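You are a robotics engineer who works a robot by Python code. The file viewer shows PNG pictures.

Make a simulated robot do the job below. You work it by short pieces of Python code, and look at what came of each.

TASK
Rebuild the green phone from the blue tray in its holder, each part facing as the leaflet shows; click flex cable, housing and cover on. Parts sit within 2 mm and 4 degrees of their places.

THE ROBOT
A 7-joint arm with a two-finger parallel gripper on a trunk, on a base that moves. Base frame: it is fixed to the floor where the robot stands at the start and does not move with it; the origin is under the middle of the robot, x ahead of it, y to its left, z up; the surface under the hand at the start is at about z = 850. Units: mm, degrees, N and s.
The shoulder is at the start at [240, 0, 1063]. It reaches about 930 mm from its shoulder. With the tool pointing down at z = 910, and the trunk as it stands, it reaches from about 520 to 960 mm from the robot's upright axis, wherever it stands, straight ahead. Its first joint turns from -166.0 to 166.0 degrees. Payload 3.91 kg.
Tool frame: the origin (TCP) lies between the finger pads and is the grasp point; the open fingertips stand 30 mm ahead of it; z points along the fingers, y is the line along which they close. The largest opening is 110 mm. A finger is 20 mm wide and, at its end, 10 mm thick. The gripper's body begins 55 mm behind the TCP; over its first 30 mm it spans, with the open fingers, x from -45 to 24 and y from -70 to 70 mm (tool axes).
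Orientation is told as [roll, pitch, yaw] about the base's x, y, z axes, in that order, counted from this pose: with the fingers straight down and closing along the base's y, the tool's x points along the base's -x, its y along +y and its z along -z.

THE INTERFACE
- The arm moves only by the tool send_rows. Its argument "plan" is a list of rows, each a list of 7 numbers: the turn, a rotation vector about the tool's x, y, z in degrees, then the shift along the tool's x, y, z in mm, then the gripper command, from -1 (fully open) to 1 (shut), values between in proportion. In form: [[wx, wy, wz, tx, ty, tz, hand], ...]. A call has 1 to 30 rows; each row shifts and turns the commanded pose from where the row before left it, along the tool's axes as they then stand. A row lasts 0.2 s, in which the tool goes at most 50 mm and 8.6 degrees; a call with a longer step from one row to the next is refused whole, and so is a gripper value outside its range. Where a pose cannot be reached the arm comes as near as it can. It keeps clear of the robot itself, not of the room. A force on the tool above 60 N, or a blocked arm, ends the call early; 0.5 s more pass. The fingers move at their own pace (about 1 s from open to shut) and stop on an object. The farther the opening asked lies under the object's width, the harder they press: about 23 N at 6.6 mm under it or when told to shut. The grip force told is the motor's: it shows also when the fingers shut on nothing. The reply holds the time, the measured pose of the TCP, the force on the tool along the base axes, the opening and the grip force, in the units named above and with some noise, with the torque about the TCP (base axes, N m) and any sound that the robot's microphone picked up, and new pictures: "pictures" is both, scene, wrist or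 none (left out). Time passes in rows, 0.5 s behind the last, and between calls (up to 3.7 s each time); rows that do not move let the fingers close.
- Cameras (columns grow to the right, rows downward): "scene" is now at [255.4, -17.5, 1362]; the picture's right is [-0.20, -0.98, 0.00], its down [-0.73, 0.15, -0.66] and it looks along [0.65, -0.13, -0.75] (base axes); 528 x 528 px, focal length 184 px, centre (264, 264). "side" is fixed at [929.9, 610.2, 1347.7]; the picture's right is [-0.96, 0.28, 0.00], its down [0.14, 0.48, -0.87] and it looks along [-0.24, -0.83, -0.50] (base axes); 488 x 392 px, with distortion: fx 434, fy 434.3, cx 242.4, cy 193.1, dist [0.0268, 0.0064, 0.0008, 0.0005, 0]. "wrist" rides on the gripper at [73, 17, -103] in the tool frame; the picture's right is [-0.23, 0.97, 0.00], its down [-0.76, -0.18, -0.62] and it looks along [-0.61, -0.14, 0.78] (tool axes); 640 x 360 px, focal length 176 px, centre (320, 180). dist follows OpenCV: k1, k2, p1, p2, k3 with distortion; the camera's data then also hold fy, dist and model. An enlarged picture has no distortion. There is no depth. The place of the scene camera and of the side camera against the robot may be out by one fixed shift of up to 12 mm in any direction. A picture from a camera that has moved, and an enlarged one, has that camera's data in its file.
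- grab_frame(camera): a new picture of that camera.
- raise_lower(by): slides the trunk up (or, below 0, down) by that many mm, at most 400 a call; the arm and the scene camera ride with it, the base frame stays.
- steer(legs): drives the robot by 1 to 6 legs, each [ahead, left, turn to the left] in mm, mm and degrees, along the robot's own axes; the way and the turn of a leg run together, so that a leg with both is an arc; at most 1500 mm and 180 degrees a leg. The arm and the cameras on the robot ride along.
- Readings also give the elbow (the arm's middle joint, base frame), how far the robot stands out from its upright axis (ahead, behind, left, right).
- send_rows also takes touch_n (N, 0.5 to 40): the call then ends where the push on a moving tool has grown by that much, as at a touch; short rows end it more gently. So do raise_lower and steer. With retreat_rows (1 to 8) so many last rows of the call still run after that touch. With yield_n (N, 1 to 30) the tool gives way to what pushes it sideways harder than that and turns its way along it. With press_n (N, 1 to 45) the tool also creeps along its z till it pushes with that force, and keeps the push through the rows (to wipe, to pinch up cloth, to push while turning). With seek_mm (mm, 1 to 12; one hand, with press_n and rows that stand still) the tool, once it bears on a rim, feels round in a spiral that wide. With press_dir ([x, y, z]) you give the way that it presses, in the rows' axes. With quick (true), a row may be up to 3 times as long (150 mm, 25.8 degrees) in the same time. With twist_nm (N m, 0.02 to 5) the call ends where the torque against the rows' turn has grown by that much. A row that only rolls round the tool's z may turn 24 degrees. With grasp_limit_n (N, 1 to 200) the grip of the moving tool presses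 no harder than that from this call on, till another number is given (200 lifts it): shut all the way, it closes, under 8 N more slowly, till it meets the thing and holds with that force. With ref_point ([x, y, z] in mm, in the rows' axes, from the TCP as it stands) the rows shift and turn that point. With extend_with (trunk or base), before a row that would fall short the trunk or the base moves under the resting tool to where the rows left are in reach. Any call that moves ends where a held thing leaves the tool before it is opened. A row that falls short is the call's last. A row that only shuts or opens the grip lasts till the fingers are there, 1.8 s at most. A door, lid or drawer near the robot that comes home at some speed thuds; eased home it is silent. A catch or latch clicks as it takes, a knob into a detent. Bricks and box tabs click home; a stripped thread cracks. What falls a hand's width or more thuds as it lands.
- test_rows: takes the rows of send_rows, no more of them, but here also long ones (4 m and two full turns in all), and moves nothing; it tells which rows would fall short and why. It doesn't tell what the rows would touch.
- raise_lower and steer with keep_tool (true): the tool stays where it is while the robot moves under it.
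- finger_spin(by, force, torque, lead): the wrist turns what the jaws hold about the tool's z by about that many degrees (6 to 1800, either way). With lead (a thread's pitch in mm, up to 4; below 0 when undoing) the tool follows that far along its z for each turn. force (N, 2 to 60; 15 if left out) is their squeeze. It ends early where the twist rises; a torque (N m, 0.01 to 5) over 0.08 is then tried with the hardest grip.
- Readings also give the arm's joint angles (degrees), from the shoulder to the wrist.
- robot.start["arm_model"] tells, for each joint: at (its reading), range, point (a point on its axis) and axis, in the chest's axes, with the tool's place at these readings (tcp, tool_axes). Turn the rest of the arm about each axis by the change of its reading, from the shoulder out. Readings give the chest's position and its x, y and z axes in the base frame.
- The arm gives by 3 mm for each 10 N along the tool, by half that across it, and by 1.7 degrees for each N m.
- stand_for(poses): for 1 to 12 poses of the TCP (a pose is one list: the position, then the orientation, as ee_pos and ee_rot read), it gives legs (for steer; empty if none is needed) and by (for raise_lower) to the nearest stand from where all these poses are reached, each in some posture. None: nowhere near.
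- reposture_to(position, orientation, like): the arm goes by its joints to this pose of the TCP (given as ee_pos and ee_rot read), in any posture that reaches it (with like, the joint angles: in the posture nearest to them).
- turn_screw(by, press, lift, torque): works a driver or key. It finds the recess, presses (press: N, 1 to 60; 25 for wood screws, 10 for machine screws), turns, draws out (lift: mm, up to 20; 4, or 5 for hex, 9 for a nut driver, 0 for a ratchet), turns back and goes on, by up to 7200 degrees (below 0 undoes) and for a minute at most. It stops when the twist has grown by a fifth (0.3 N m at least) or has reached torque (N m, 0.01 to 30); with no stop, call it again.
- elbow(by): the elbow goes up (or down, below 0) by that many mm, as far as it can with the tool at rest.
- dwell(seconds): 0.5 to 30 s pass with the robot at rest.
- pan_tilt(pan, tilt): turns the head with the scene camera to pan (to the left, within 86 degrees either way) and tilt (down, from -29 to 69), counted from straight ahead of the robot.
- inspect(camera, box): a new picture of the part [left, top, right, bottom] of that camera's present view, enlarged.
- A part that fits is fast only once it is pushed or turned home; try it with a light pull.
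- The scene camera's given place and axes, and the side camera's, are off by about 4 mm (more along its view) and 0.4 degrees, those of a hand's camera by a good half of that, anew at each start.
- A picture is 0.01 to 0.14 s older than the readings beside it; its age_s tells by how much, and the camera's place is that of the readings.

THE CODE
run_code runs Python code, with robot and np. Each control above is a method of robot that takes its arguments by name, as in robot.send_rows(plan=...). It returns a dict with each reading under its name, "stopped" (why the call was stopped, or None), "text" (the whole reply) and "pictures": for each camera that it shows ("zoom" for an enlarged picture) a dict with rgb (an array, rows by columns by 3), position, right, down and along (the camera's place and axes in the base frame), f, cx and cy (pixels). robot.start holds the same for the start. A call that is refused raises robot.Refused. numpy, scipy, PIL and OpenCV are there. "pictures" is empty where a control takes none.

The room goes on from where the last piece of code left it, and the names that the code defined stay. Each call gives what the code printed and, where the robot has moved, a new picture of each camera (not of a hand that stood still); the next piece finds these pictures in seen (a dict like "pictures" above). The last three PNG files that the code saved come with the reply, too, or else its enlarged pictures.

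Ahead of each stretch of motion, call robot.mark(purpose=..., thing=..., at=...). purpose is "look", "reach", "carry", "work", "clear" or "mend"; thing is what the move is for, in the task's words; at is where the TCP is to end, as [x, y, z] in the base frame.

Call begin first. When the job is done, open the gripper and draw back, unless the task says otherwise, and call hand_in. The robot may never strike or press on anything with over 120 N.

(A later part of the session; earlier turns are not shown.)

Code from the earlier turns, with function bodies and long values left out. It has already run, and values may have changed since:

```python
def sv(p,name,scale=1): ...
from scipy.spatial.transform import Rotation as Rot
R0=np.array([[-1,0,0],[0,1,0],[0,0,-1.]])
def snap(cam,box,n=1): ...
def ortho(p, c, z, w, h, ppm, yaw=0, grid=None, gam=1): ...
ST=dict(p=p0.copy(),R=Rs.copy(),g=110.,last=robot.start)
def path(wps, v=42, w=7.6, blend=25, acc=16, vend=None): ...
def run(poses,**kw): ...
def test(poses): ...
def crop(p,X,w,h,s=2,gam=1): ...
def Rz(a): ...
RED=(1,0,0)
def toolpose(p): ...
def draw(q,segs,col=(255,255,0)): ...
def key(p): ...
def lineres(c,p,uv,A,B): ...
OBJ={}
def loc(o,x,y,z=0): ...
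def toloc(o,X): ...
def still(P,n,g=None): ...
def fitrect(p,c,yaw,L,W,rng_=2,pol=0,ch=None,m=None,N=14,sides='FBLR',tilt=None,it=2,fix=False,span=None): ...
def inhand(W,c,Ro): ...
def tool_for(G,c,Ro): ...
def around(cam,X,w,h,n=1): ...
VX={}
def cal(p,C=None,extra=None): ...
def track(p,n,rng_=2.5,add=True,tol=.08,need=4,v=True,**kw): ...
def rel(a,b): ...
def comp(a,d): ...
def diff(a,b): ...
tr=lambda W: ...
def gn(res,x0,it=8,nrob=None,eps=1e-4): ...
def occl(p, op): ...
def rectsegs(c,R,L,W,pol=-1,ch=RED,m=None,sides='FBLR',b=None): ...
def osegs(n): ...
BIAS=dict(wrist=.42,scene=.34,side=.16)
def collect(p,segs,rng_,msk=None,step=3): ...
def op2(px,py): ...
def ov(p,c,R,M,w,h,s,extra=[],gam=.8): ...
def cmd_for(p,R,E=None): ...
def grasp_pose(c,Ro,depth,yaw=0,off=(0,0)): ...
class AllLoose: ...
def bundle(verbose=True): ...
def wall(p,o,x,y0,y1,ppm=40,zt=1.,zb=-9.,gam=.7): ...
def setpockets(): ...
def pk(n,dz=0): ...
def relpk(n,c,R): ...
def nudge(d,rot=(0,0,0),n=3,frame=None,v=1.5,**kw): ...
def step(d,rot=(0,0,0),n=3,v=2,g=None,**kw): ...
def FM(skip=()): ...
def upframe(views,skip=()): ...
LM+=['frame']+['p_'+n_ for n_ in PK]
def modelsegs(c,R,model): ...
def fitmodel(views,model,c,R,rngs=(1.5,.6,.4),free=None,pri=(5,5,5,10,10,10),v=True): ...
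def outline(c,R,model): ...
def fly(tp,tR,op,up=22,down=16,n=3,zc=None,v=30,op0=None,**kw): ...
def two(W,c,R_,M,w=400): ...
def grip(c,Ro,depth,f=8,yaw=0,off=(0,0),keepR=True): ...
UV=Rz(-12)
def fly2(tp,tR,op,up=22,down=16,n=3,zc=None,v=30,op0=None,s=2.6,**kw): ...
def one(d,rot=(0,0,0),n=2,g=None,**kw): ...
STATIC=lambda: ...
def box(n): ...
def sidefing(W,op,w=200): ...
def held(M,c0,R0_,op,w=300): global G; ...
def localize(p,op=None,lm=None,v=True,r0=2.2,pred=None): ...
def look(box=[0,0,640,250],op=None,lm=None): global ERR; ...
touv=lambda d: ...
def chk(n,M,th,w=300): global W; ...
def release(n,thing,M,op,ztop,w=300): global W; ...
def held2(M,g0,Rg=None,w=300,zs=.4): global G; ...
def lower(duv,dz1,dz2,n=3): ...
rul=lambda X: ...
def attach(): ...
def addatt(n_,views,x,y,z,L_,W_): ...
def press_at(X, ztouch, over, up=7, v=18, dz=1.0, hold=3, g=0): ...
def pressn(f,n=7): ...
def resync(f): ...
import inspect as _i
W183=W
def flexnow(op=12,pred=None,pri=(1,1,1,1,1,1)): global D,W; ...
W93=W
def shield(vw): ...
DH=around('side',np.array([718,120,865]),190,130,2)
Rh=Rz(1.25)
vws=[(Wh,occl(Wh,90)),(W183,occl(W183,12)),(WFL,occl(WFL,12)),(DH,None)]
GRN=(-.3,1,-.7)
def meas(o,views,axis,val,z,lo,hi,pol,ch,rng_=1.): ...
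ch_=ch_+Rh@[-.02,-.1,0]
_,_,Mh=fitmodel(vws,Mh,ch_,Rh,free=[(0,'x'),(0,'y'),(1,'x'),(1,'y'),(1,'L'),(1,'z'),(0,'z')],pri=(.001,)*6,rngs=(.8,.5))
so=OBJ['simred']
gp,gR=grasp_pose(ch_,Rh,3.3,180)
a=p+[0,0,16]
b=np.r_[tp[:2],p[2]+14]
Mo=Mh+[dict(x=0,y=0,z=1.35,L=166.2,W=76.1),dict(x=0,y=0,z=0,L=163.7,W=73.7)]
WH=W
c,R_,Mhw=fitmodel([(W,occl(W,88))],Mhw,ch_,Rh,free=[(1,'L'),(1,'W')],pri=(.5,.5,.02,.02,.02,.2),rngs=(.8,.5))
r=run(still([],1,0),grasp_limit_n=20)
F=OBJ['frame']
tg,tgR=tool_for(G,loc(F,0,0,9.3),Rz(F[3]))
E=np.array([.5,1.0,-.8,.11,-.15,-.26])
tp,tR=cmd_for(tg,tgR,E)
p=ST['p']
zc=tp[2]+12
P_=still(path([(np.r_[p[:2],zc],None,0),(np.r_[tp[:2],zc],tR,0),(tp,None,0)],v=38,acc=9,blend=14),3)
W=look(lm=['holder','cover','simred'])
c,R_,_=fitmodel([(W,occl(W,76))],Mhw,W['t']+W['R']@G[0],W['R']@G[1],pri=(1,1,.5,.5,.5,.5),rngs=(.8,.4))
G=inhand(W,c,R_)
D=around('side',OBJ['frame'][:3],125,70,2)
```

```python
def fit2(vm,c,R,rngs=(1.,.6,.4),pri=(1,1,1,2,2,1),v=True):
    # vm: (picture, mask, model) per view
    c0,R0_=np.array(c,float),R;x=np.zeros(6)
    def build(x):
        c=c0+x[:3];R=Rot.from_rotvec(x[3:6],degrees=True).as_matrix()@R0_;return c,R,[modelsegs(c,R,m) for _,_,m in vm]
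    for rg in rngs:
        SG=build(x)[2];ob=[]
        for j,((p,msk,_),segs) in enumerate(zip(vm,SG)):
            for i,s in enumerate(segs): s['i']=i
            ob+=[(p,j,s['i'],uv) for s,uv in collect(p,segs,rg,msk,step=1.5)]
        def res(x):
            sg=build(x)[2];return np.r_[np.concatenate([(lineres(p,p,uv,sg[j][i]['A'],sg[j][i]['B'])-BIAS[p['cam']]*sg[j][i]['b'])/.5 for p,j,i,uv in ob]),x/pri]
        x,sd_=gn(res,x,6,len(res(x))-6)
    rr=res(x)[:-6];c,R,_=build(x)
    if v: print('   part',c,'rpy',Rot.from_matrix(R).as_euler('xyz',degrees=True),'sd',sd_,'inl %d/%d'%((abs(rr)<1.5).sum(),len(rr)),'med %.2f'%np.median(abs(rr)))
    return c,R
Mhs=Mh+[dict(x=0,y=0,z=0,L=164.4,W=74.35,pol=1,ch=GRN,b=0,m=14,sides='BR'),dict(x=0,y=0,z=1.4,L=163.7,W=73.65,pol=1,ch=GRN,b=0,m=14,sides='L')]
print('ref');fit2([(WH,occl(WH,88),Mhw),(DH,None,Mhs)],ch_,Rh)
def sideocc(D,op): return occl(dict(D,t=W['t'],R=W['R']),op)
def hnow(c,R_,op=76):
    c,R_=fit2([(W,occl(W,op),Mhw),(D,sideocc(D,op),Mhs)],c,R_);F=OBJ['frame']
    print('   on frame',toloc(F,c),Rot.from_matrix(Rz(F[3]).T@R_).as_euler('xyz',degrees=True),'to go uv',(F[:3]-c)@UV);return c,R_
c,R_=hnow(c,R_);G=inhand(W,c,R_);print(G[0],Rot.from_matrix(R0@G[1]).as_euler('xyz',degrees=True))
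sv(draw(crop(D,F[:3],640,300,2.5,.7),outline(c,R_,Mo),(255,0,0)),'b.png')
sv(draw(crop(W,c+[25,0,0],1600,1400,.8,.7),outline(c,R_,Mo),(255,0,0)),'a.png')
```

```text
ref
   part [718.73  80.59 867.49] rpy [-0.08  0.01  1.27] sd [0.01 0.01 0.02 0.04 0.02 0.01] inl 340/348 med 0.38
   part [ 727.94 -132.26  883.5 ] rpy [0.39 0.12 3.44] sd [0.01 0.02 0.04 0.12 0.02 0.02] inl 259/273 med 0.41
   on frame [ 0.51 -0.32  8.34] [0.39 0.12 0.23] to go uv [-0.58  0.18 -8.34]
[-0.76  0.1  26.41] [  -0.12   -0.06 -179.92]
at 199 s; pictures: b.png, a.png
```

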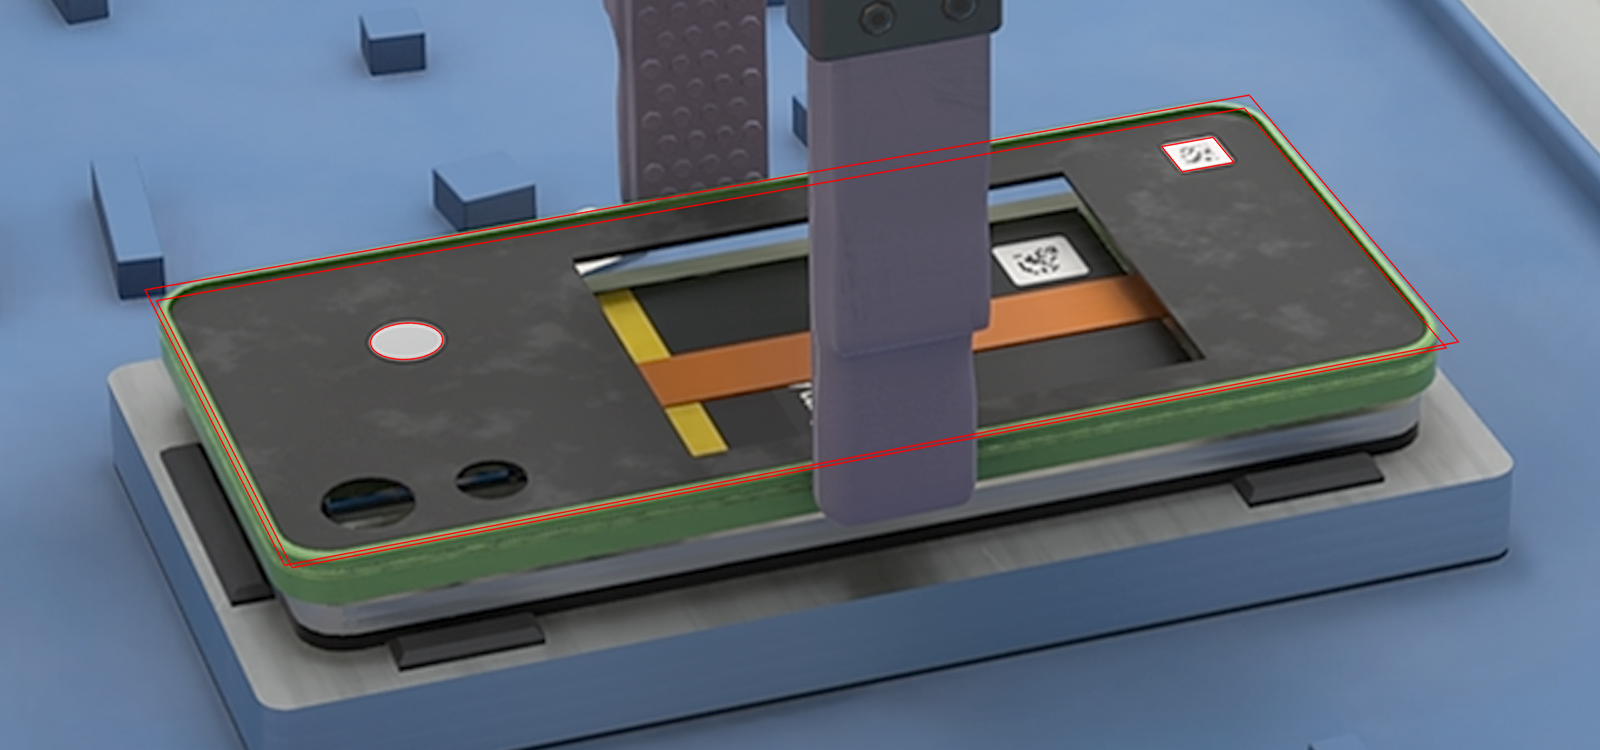

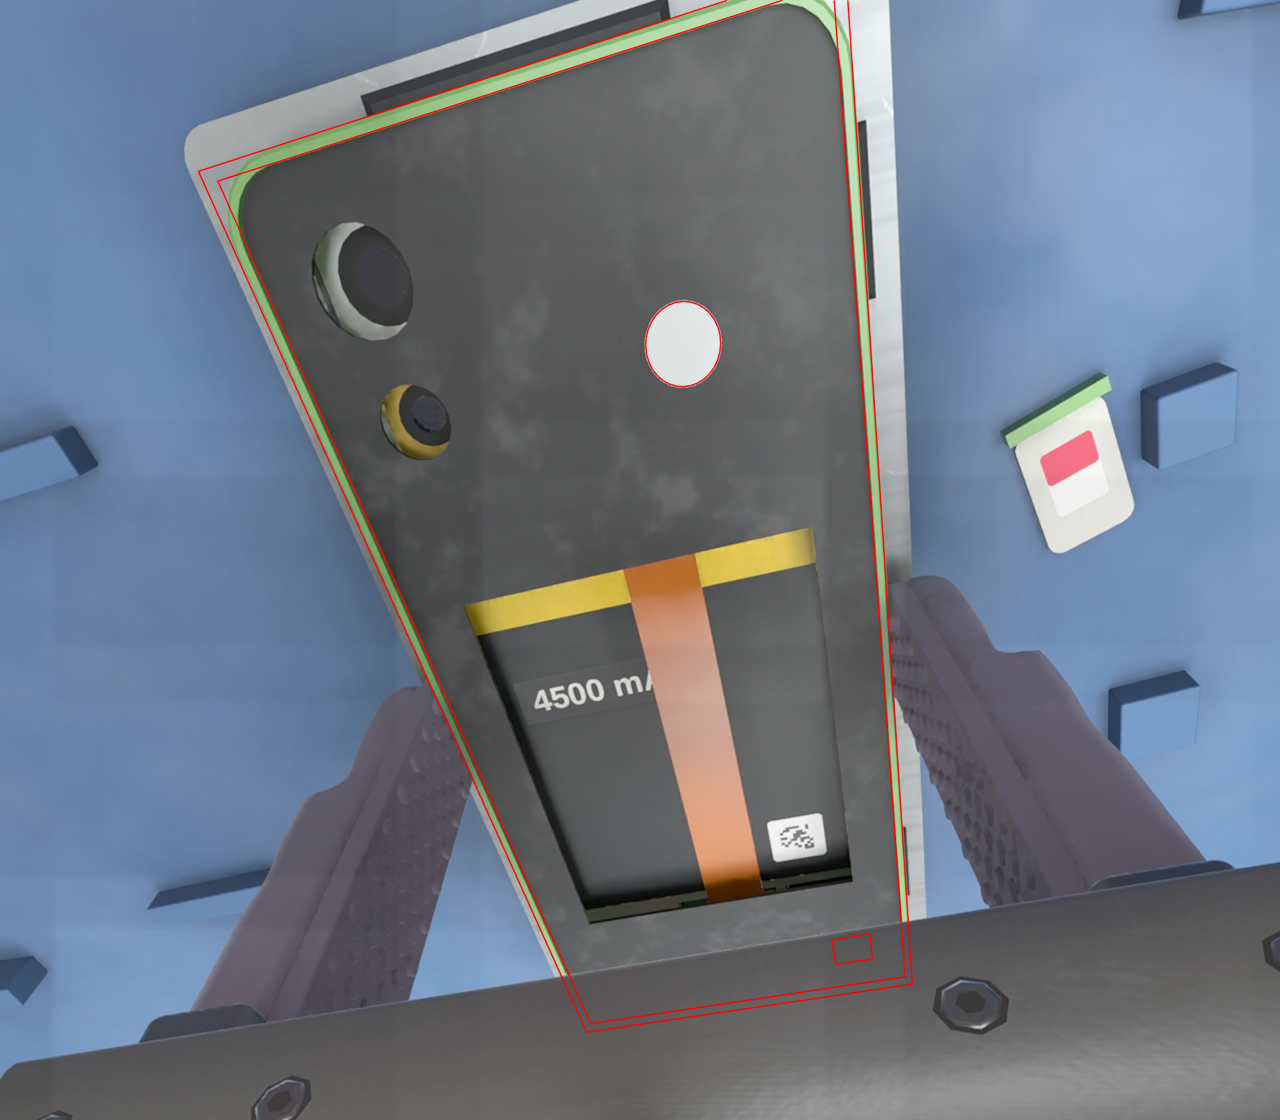

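```python
LMH=['holder','cover','simred']
def hchk():
    global W,D
    W=look(lm=LMH);D=around('side',OBJ['frame'][:3],125,70,2)
    c,R_=W['t']+W['R']@G[0],W['R']@G[1];F=OBJ['frame']
    print('   by hand',toloc(F,c),Rot.from_matrix(Rz(F[3]).T@R_).as_euler('xyz',degrees=True),'to go uv',(F[:3]-c)@UV)
    return hnow(c,R_)
G=(G[0]+[-.1,.1,0.1],G[1])
one(UV@[-1,0,-1],UV@[-.6,0,0],n=3)
c,R_=hchk()
sv(crop(D,F[:3],640,300,2.5,.7)['rgb'],'b.png')
```

```text
t 200.2 pos [726.8, -130.9, 909.1] rot [0.1, -0.1, -176.6] F [-0.5, -0.1, 0.8] M [-0.02, 0.0, 0.0] open 75.9 gf 18.0 q [-35.8, 106.9, 96.3, 102.0, 74.3, 80.7, -67.2]  
    mean force: [0.02, -0.23, 0.04]
    joints allow a turn about the tool's z of: [240.0, -110.0]
   cmd [ 726.63 -133.09  910.49] [  -0.21   -0.18 -176.55] err [ 0.17  2.19 -1.39] [-0.3  -0.1  -0.05]
   true [ 727.27 -131.96  909.44] [  -0.02   -0.29 -176.67] sd [0.04 0.02 0.04] minus cmd [ 0.64  1.12 -1.05 -0.19  0.09 -0.12] inl 123/123 med 0.18 3 marks
   moved uv [-1.56  0.06 -0.47] [-0.49 -0.03 -0.03]
   by hand [-1.13 -0.18  7.77] [-0.09  0.23  0.2 ] to go uv [ 1.04  0.47 -7.77]
   part [ 726.39 -132.1   882.93] rpy [-0.41  0.23  3.4 ] sd [0.01 0.02 0.02 0.05 0.02 0.02] inl 298/298 med 0.20
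   on frame [-1.03 -0.08  7.77] [-0.41  0.23  0.19] to go uv [ 0.97  0.35 -7.77]
at 200 s; pictures: scene, wrist, side, b.png
```

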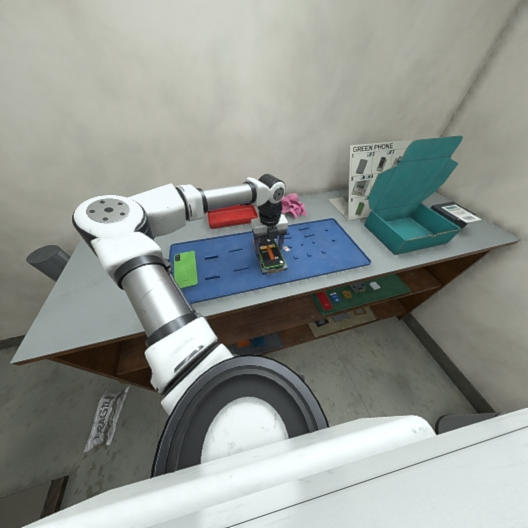

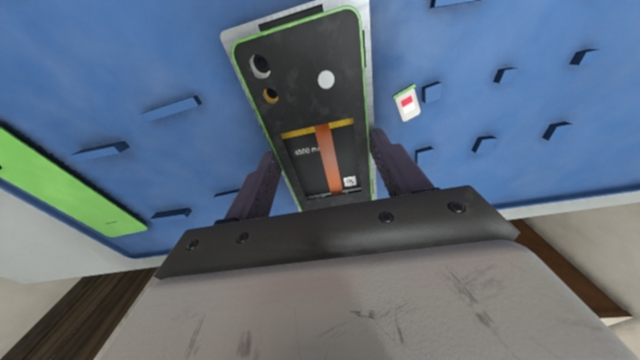

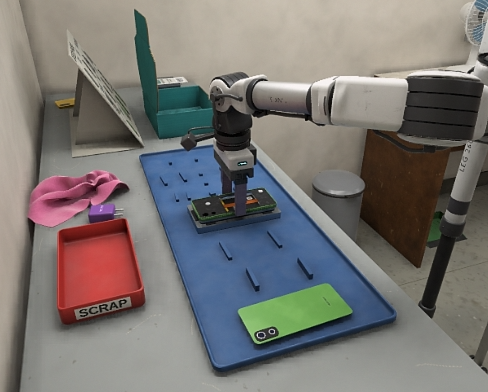

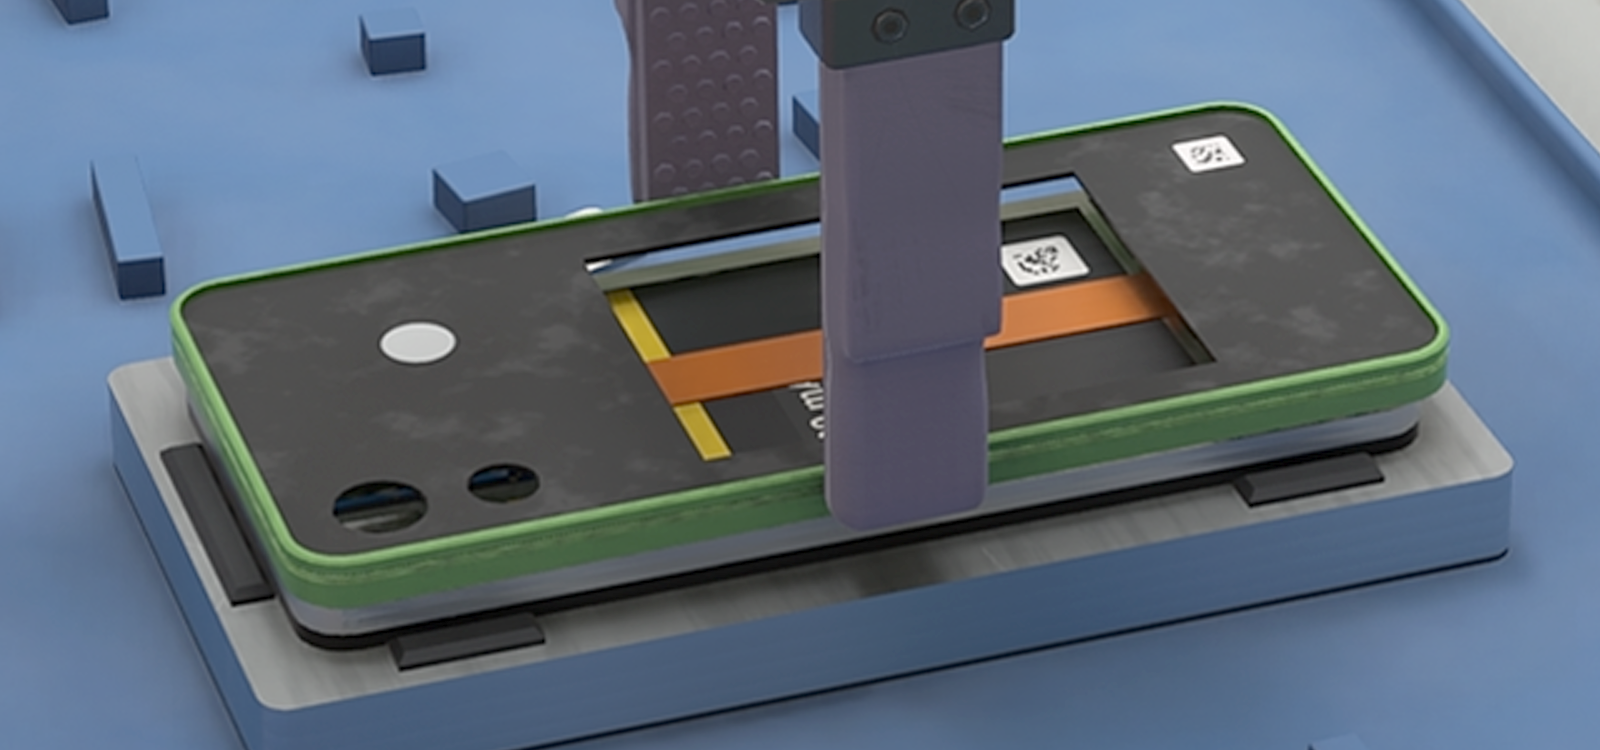

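```python
p1_=ST['p']+UV@[1,0,0];R_0=ST['R']
r=run(still([(p1_,R_0,0)]+[(p1_-[0,0,dz],R_0,0) for dz in (1,2,3,4)],3))
c,R_=hchk()
sv(crop(D,F[:3],640,300,2.5,.7)['rgb'],'b.png')
```

```text
t 201.9 pos [727.7, -131.8, 905.7] rot [0.1, -0.1, -176.6] F [0.2, 0.4, 0.0] M [-0.01, -0.04, -0.01] open 75.9 gf 18.9 q [-35.7, 106.7, 96.7, 101.9, 74.6, 80.5, -67.2]  
    mean force: [0.07, 0.08, 0.24]
    joints allow a turn about the tool's z of: [240.0, -110.0]
   cmd [ 727.61 -133.29  906.49] [  -0.21   -0.18 -176.55] err [ 0.09  1.49 -0.79] [-0.3  -0.1  -0.05]
   true [ 728.07 -132.14  905.93] [  -0.03   -0.3  -176.67] sd [0.04 0.02 0.04] minus cmd [ 0.46  1.16 -0.56 -0.19  0.11 -0.13] inl 118/118 med 0.17 3 marks
   moved uv [ 0.82 -0.01 -3.5 ] [-0.    0.02 -0.  ]
   by hand [-0.35 -0.4   4.27] [-0.09  0.24  0.19] to go uv [ 0.23  0.48 -4.27]
   part [ 727.18 -132.28  879.41] rpy [-0.41  0.24  3.39] sd [0.01 0.02 0.02 0.05 0.02 0.02] inl 294/294 med 0.21
   on frame [-0.25 -0.31  4.25] [-0.41  0.24  0.18] to go uv [ 0.16  0.36 -4.25]
at 202 s; pictures: scene, wrist, side, b.png
```

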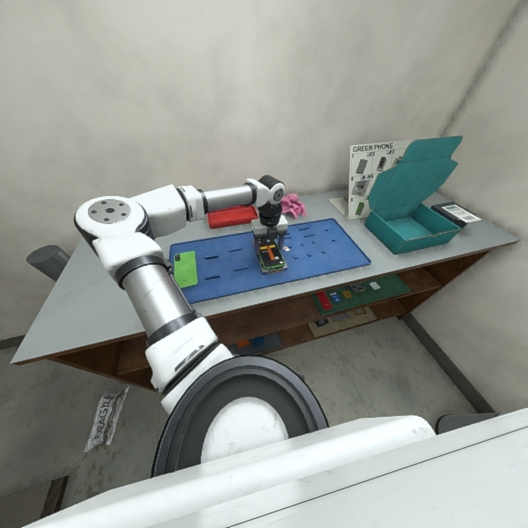

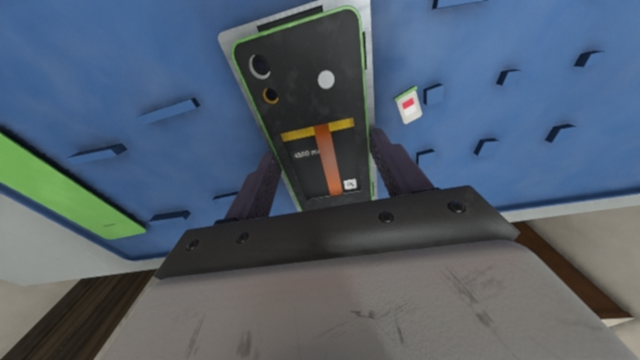

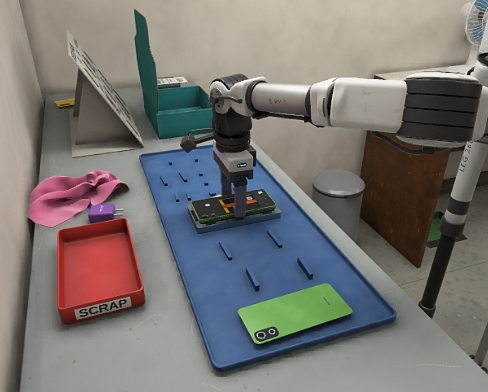

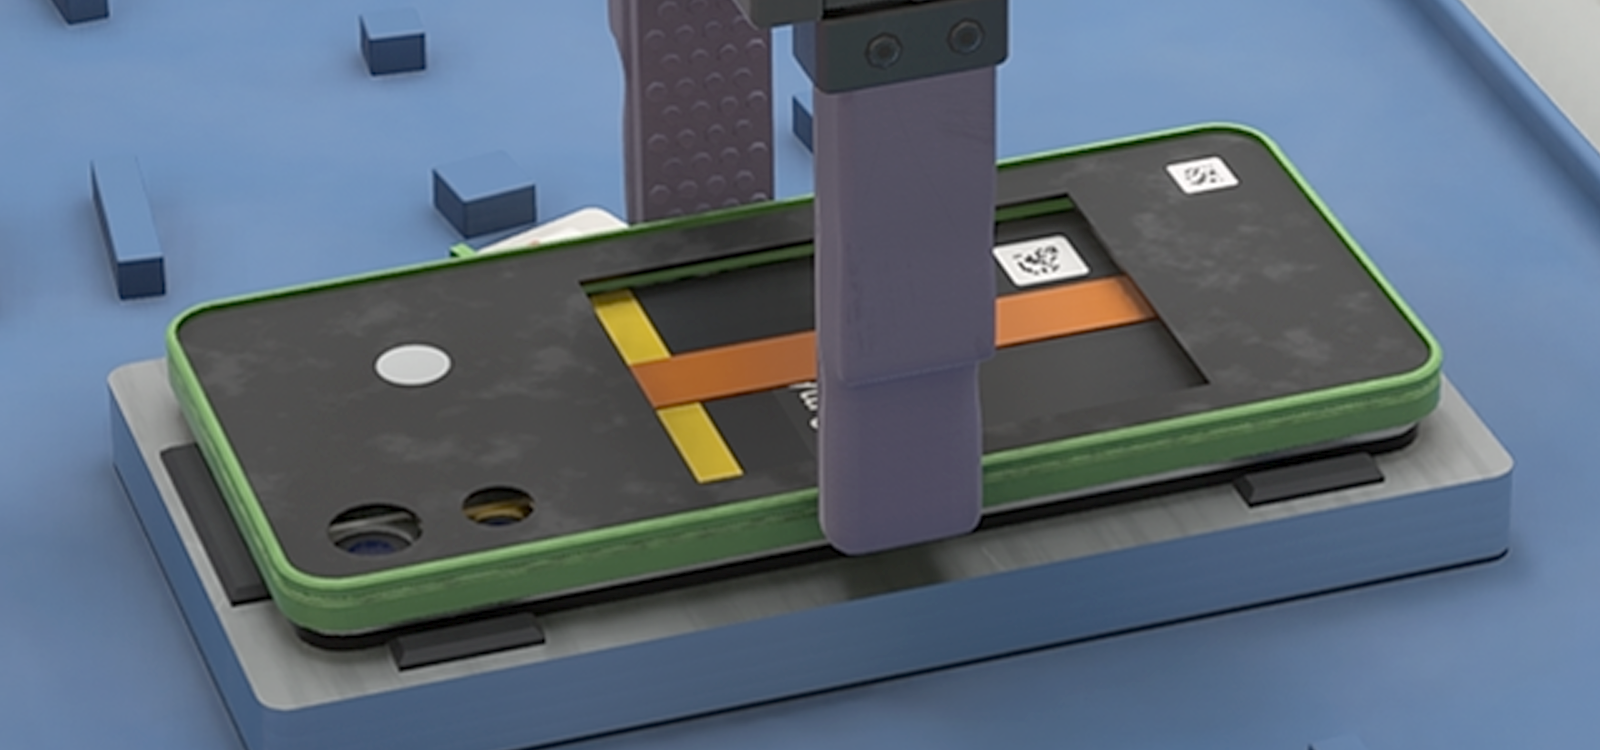

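```python
robot.mark(purpose='work',thing='housing',at=[728.1,-132.1,903.2])
p0_=ST['p'].copy()
r=run(still([(p0_-[0,0,dz],R_0,0) for dz in (1.5,3,5,7.5,10)],3),grasp_limit_n=200)
c,R_=hchk()
sv(crop(D,F[:3],640,300,2.5,.7)['rgb'],'b.png')
```

```text
t 203.6 pos [727.6, -131.2, 902.7] rot [-0.4, 0.2, -176.7] F [0.1, 1.4, 16.7] M [0.15, 0.07, -0.01] open 75.8 gf 22.8 q [-35.4, 106.6, 97.2, 101.9, 75.2, 80.2, -67.5]  
    mean force: [0.07, 1.65, 17.05]
    joints allow a turn about the tool's z of: [240.0, -110.0]
    heard: snap
   cmd [ 727.61 -133.29  896.49] [  -0.21   -0.18 -176.55] err [-0.01  2.09  6.21] [ 0.22 -0.37 -0.15]
   true [ 728.05 -132.13  903.22] [  -0.38    0.09 -176.67] sd [0.04 0.02 0.04] minus cmd [ 0.44  1.16  6.73  0.19 -0.26 -0.12] inl 118/118 med 0.21 3 marks
   moved uv [-0.02  0.   -2.71] [ 0.44 -0.28  0.01]
   by hand [-0.19 -0.23  1.55] [ 0.26 -0.15  0.2 ] to go uv [ 0.12  0.27 -1.55]
   part [ 727.34 -132.1   876.71] rpy [-0.04 -0.03  3.4 ] sd [0.01 0.02 0.02 0.05 0.02 0.02] inl 300/301 med 0.20
   on frame [-0.08 -0.13  1.55] [-0.04 -0.03  0.19] to go uv [ 0.05  0.15 -1.55]
at 204 s; pictures: scene, wrist, side, b.png
```

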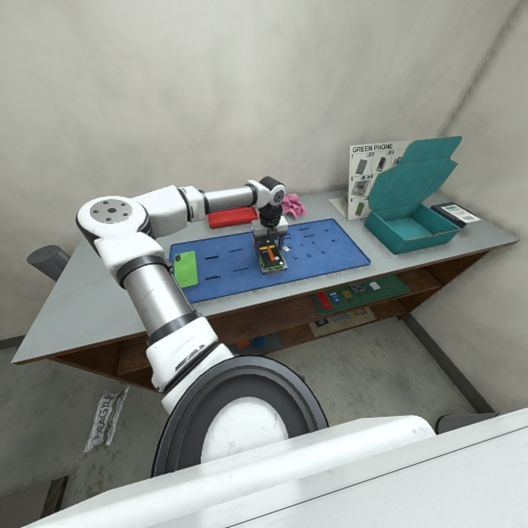

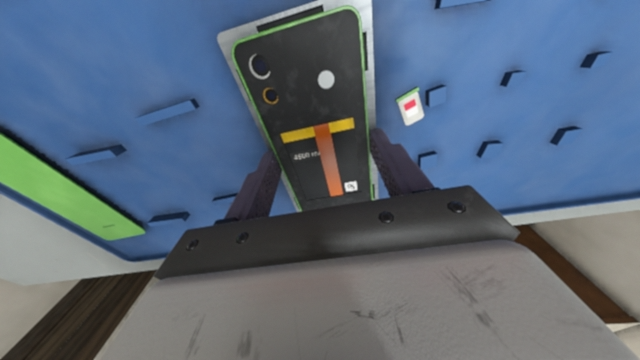

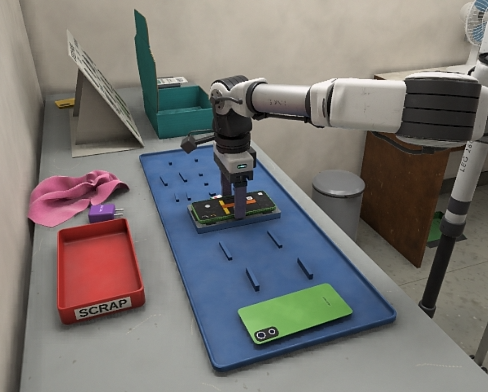

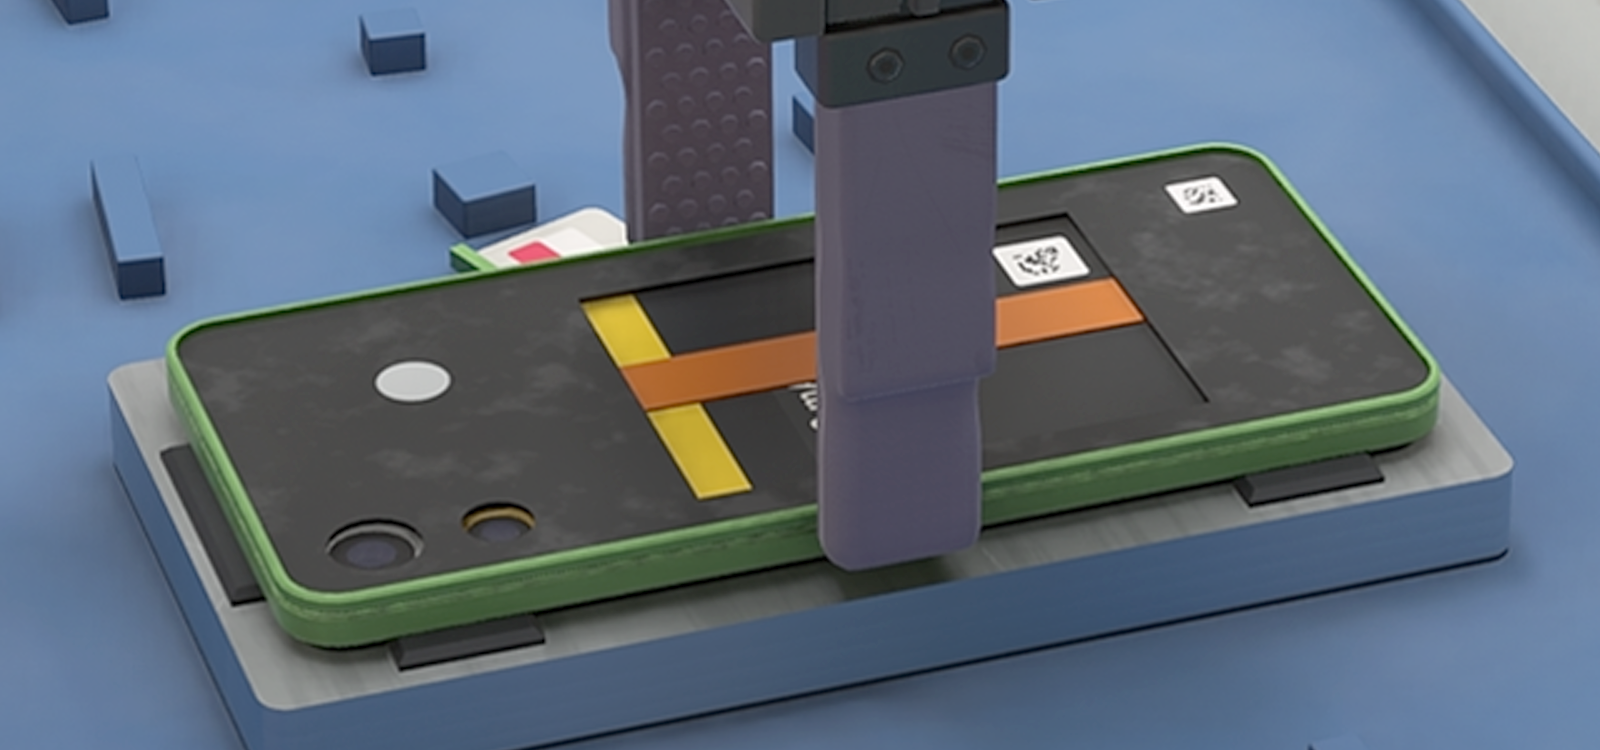

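```python
Dprev=D;p0_=ST['p'].copy()
r=run(still([(p0_+[0,0,dz],R_0,0) for dz in (3,6,7.8,9)],4))
c,R_=hchk()
Ml=[dict(x=0,y=0,z=0,L=11.09,W=11.07)]
for d_ in (Dprev,D):
    c_,_,_=fitmodel([(d_,None)],Ml,loc(F,-42.35,-19.51,.4),Rz(F[3]),pri=(1,.001,2,.001,.001,.01),rngs=(1.2,.6),v=False);print('battery label',toloc(F,c_))
sv(crop(D,F[:3],640,300,2.5,.7)['rgb'],'b.png')
```

```text
t 205.3 pos [728.2, -131.1, 904.2] rot [-0.3, -0.1, -176.6] F [-0.7, 0.7, -1.8] M [0.04, 0.02, 0.03] open 75.8 gf 23.2 q [-35.6, 106.7, 97.0, 102.0, 74.9, 80.3, -67.4]  
    mean force: [-0.21, 0.22, -1.82]
    joints allow a turn about the tool's z of: [240.0, -110.0]
   cmd [ 727.61 -133.29  905.49] [  -0.21   -0.18 -176.55] err [ 0.59  2.19 -1.29] [ 0.1  -0.08 -0.05]
   true [ 728.14 -132.06  903.78] [  -0.25   -0.15 -176.65] sd [0.04 0.02 0.04] minus cmd [ 0.52  1.23 -1.71  0.05 -0.03 -0.1 ] inl 119/119 med 0.21 3 marks
   moved uv [0.07 0.08 0.56] [-0.19  0.2   0.02]
   by hand [-0.21 -0.22  2.12] [0.13 0.1  0.22] to go uv [ 0.15  0.27 -2.12]
   part [ 727.31 -132.09  877.29] rpy [-0.15  0.22  3.41] sd [0.01 0.02 0.02 0.05 0.02 0.02] inl 299/301 med 0.26
   on frame [-0.11 -0.12  2.13] [-0.15  0.22  0.2 ] to go uv [ 0.07  0.15 -2.13]
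battery label [-42.32 -19.51   0.14]
battery label [-42.73 -19.49   0.31]
at 205 s; pictures: scene, wrist, side, b.png
```

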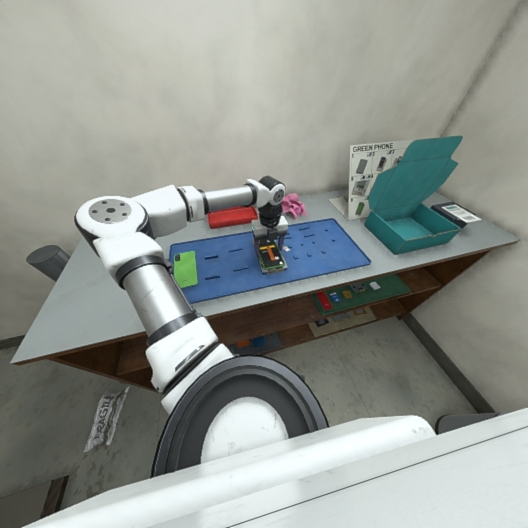

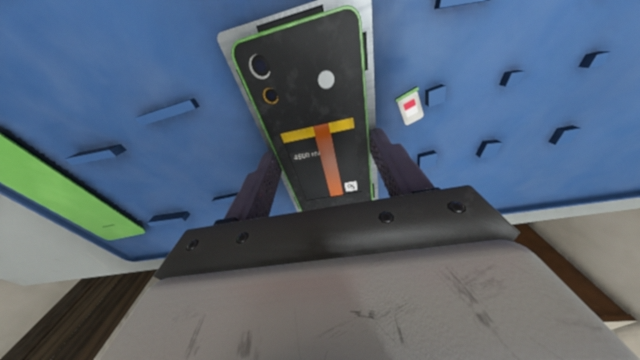

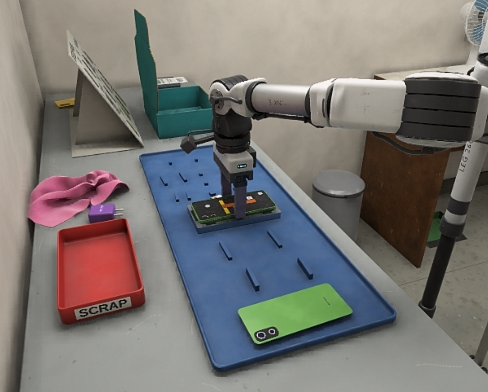

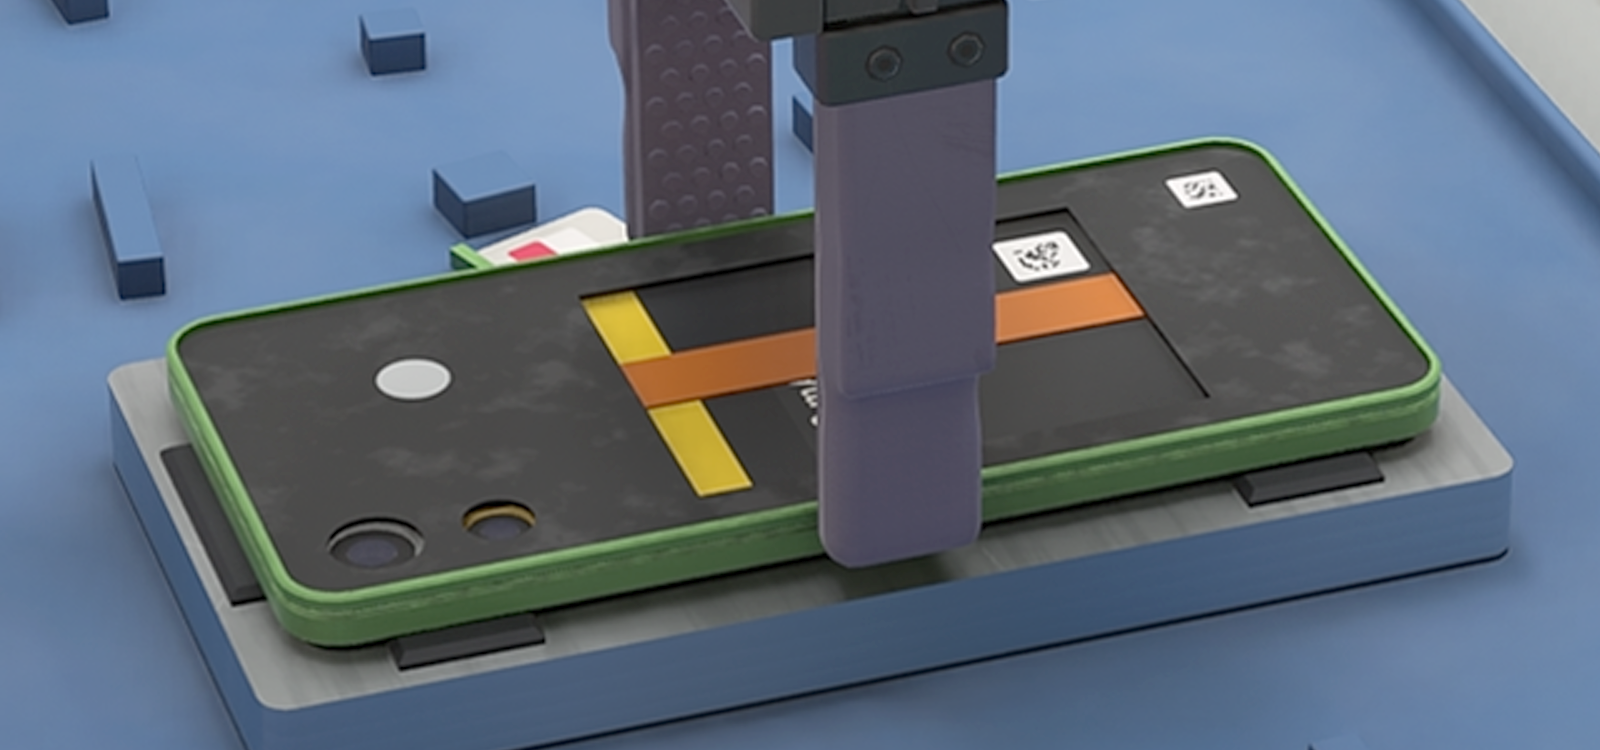

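```python
robot.mark(purpose='clear',thing='housing',at=[728,-132,920])
p1_=ST['p']+[0,0,-1.4]
run([(p1_,R_0,0),(p1_,R_0,0),(p1_,R_0,86)])
W=look(lm=LMH);D=around('side',OBJ['frame'][:3],125,70,2);c,R_=hnow(c-[0,0,.5],R_,86);print(toloc(OBJ['holder'],c))
chs,Rhs=c,R_
co=OBJ['cover'];cc_,Rcc=np.array(co[:3]),Rz(co[3])
gp,gR=grasp_pose(cc_,Rcc,-.6,180,off=(1,0))
robot.mark(purpose='reach',thing='cover',at=(gp-[0,0,1.6]).tolist())
E=np.array([1.2,.2,-1.0,.23,-.15,-.24]);tp,tR=cmd_for(gp,gR,E)
p=ST['p'];a=p+[0,0,20];b=np.r_[tp[:2],p[2]+14]
P_=still(path([(a,None,None),(b,tR,84),(tp,None,84)],v=42,w=8,acc=10,blend=14),3)
test(P_);run(P_)
ERR=E.copy();W=look(lm=['holder','cover'])
print(inhand(W,cc_,Rcc)[0],Rot.from_matrix(R0@inhand(W,cc_,Rcc)[1]).as_euler('xyz',degrees=True))
Mcv=[dict(x=0,y=0,z=0,L=co[4],W=co[5],pol=-1,ch=(0,1,-.5))]
sv(draw(crop(W,cc_+[25,0,0],1600,1400,.8,.7),outline(cc_,Rcc,Mcv),(255,0,0)),'a.png');WC=W
```

```text
t 206.4 pos [728.1, -131.2, 903.9] rot [-0.3, 0.0, -176.6] F [0.5, 0.2, -0.8] M [-0.03, -0.04, -0.01] open 85.6 gf 0.1 q [-35.6, 106.7, 97.0, 102.1, 75.1, 80.2, -67.5]  
    mean force: [0.07, 0.1, 0.05]
    joints allow a turn about the tool's z of: [240.0, -110.0]
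   cmd [ 727.61 -133.29  904.09] [  -0.21   -0.18 -176.55] err [ 0.49  2.09 -0.19] [ 0.1  -0.18 -0.05]
   true [ 728.09 -132.1   903.48] [  -0.3     0.06 -176.67] sd [0.04 0.02 0.04] minus cmd [ 0.48  1.2  -0.61  0.11 -0.24 -0.12] inl 124/124 med 0.23 3 marks
   moved uv [-0.04 -0.05 -0.3 ] [ 0.1  -0.19 -0.02]
   part [ 727.39 -132.08  876.85] rpy [ 0.02 -0.01  3.39] sd [0.01 0.01 0.02 0.05 0.02 0.02] inl 307/308 med 0.22
   on frame [-0.03 -0.12  1.7 ] [ 0.02 -0.01  0.18] to go uv [ 0.    0.12 -1.7 ]
[ 0.01 -0.47  8.63]
16 rows: every row is in reach
t 209.7 pos [715.0, 173.9, 891.8] rot [0.3, 0.0, -173.8] F [-0.7, 0.3, 0.4] M [0.01, 0.04, -0.01] open 82.7 gf 0.1 q [-71.1, 103.7, 96.0, 102.3, 77.5, 81.1, -35.6]  
    mean force: [-0.2, 0.31, -0.02]
    joints allow a turn about the tool's z of: [210.0, -140.0]
   cmd [713.24 171.84 894.03] [   0.21   -0.17 -173.52] err [ 1.76  2.06 -2.23] [-0.07 -0.18 -0.28]
   true [714.81 173.37 892.92] [   0.36    0.05 -173.81] sd [0.05 0.02 0.05] minus cmd [ 1.58  1.53 -1.11 -0.13 -0.24 -0.29] inl 66/66 med 0.09 2 marks
[-1.55  1.09 30.49] [   0.36    0.05 -179.95]
at 210 s; pictures: scene, wrist, side, a.png
```

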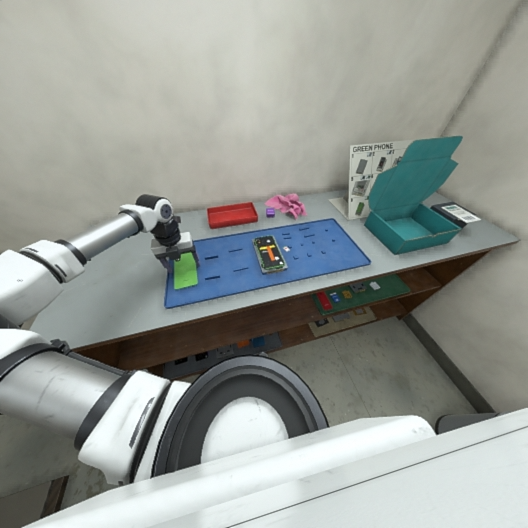

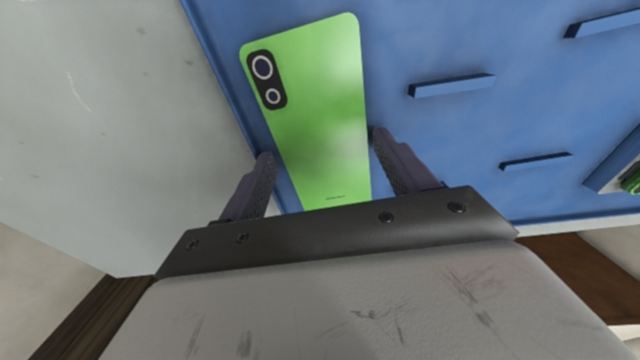

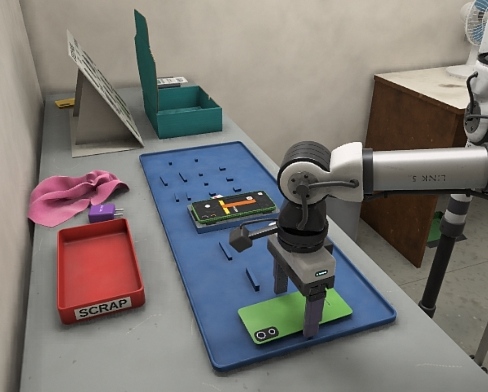

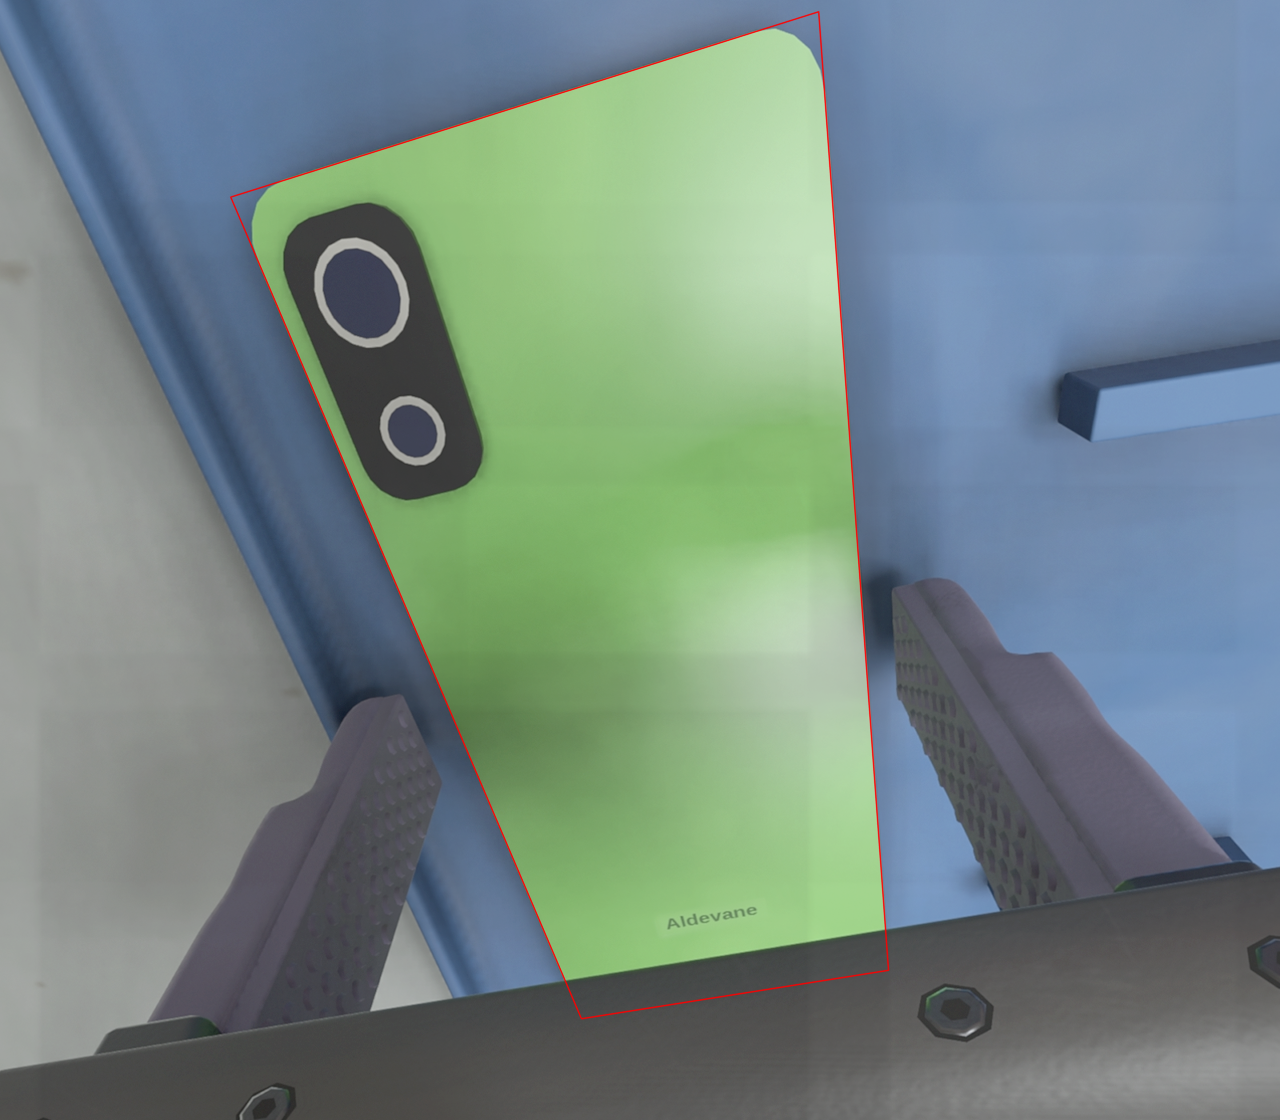

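```python
Mlens=[dict(x=68.1,y=24.5,z=1.6,L=10,circ=1,pol=1,ch=RED,b=0),dict(x=51.1,y=24.5,z=1.6,L=7,circ=1,pol=1,ch=RED,b=0)]
_,_,Mlens=fitmodel([(W,occl(W,83)),(DH,None)],Mlens,cc_,Rcc,free=[(i,k) for i in (0,1) for k in 'xyzL'],pri=(.001,)*6,rngs=(.9,.6,.4))
p1_=ST['p']+UV@[0,-1,-1.7];R_0=ST['R']
r=run([(p1_,R_0,79),(p1_,R_0,79),(p1_,R_0,79)])
W=look(lm=['holder','cover']);g_=inhand(W,cc_,Rcc)[0];print(g_)
assert 28.3<g_[2]<29.3
r=run(still([],1,0),grasp_limit_n=14)
G=(g_*[1,0,1],W['R'].T@Rcc);Wg=W
p=cal(snap('wrist',[0,0,640,250]));VX[key(p)]=diff((Wg['t'],Wg['R']),toolpose(p['raw']));W=cal(p)
c,R_=fit2([(W,occl(W,73),Mcv+Mlens)],W['t']+W['R']@G[0],W['R']@G[1],pri=(1,1,.1,.1,.1,.5));G=inhand(W,c,R_);print(G[0],Rot.from_matrix(R0@G[1]).as_euler('xyz',degrees=True))
sv(draw(crop(W,c+[25,0,0],1600,1400,.8,.7),outline(c,R_,Mcv+Mlens),(255,0,0)),'a.png')
sv(crop(around('side',c,120,100),c,500,400,2.5,.7)['rgb'],'b.png')
```

```text
part [713.44 171.93 862.43] rpy [-0.    0.    6.24] sd [0. 0. 0. 0. 0. 0.] inl 384/384 med 0.21
      {'x': 68.11, 'y': 24.51, 'z': 1.81, 'L': 9.94}
      {'x': 51.1, 'y': 24.51, 'z': 1.84, 'L': 6.95}
t 210.4 pos [714.5, 172.5, 890.9] rot [0.3, 0.0, -173.8] F [0.1, 0.8, 0.4] M [0.02, -0.01, -0.03] open 78.9 gf 0.0 q [-71.1, 103.6, 96.2, 102.4, 77.7, 80.9, -35.8]  
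    mean force: [0.03, -0.21, 0.12]
    joints allow a turn about the tool's z of: [210.0, -140.0]
   cmd [713.03 170.86 892.33] [   0.21   -0.17 -173.52] err [ 1.47  1.64 -1.43] [-0.07 -0.18 -0.28]
   true [714.61 172.34 890.91] [   0.36    0.06 -173.81] sd [0.04 0.02 0.05] minus cmd [ 1.58  1.48 -1.42 -0.12 -0.24 -0.29] inl 65/65 med 0.08 2 marks
   moved uv [ 0.02 -1.04 -2.  ] [ 0.  0. -0.]
[-1.23  0.1  28.48]
t 211.2 pos [714.5, 172.5, 890.9] rot [0.3, 0.0, -173.8] F [0.0, 0.5, -1.0] M [0.01, -0.01, 0.01] open 72.5 gf 12.3 q [-71.1, 103.6, 96.2, 102.4, 77.7, 80.9, -35.8]  
    mean force: [-0.13, 0.07, -0.01]
    joints allow a turn about the tool's z of: [210.0, -140.0]
   cmd [713.03 170.86 892.33] [   0.21   -0.17 -173.52] err [ 1.47  1.64 -1.43] [-0.07 -0.18 -0.28]
   part [713.44 171.97 862.41] rpy [-0.03  0.01  6.22] sd [0.01 0.02 0.04 0.08 0.05 0.02] inl 250/250 med 0.11
[-1.24  0.07 28.5 ] [   0.33    0.06 -179.97]
at 211 s; pictures: scene, wrist, side, a.png, b.png
```

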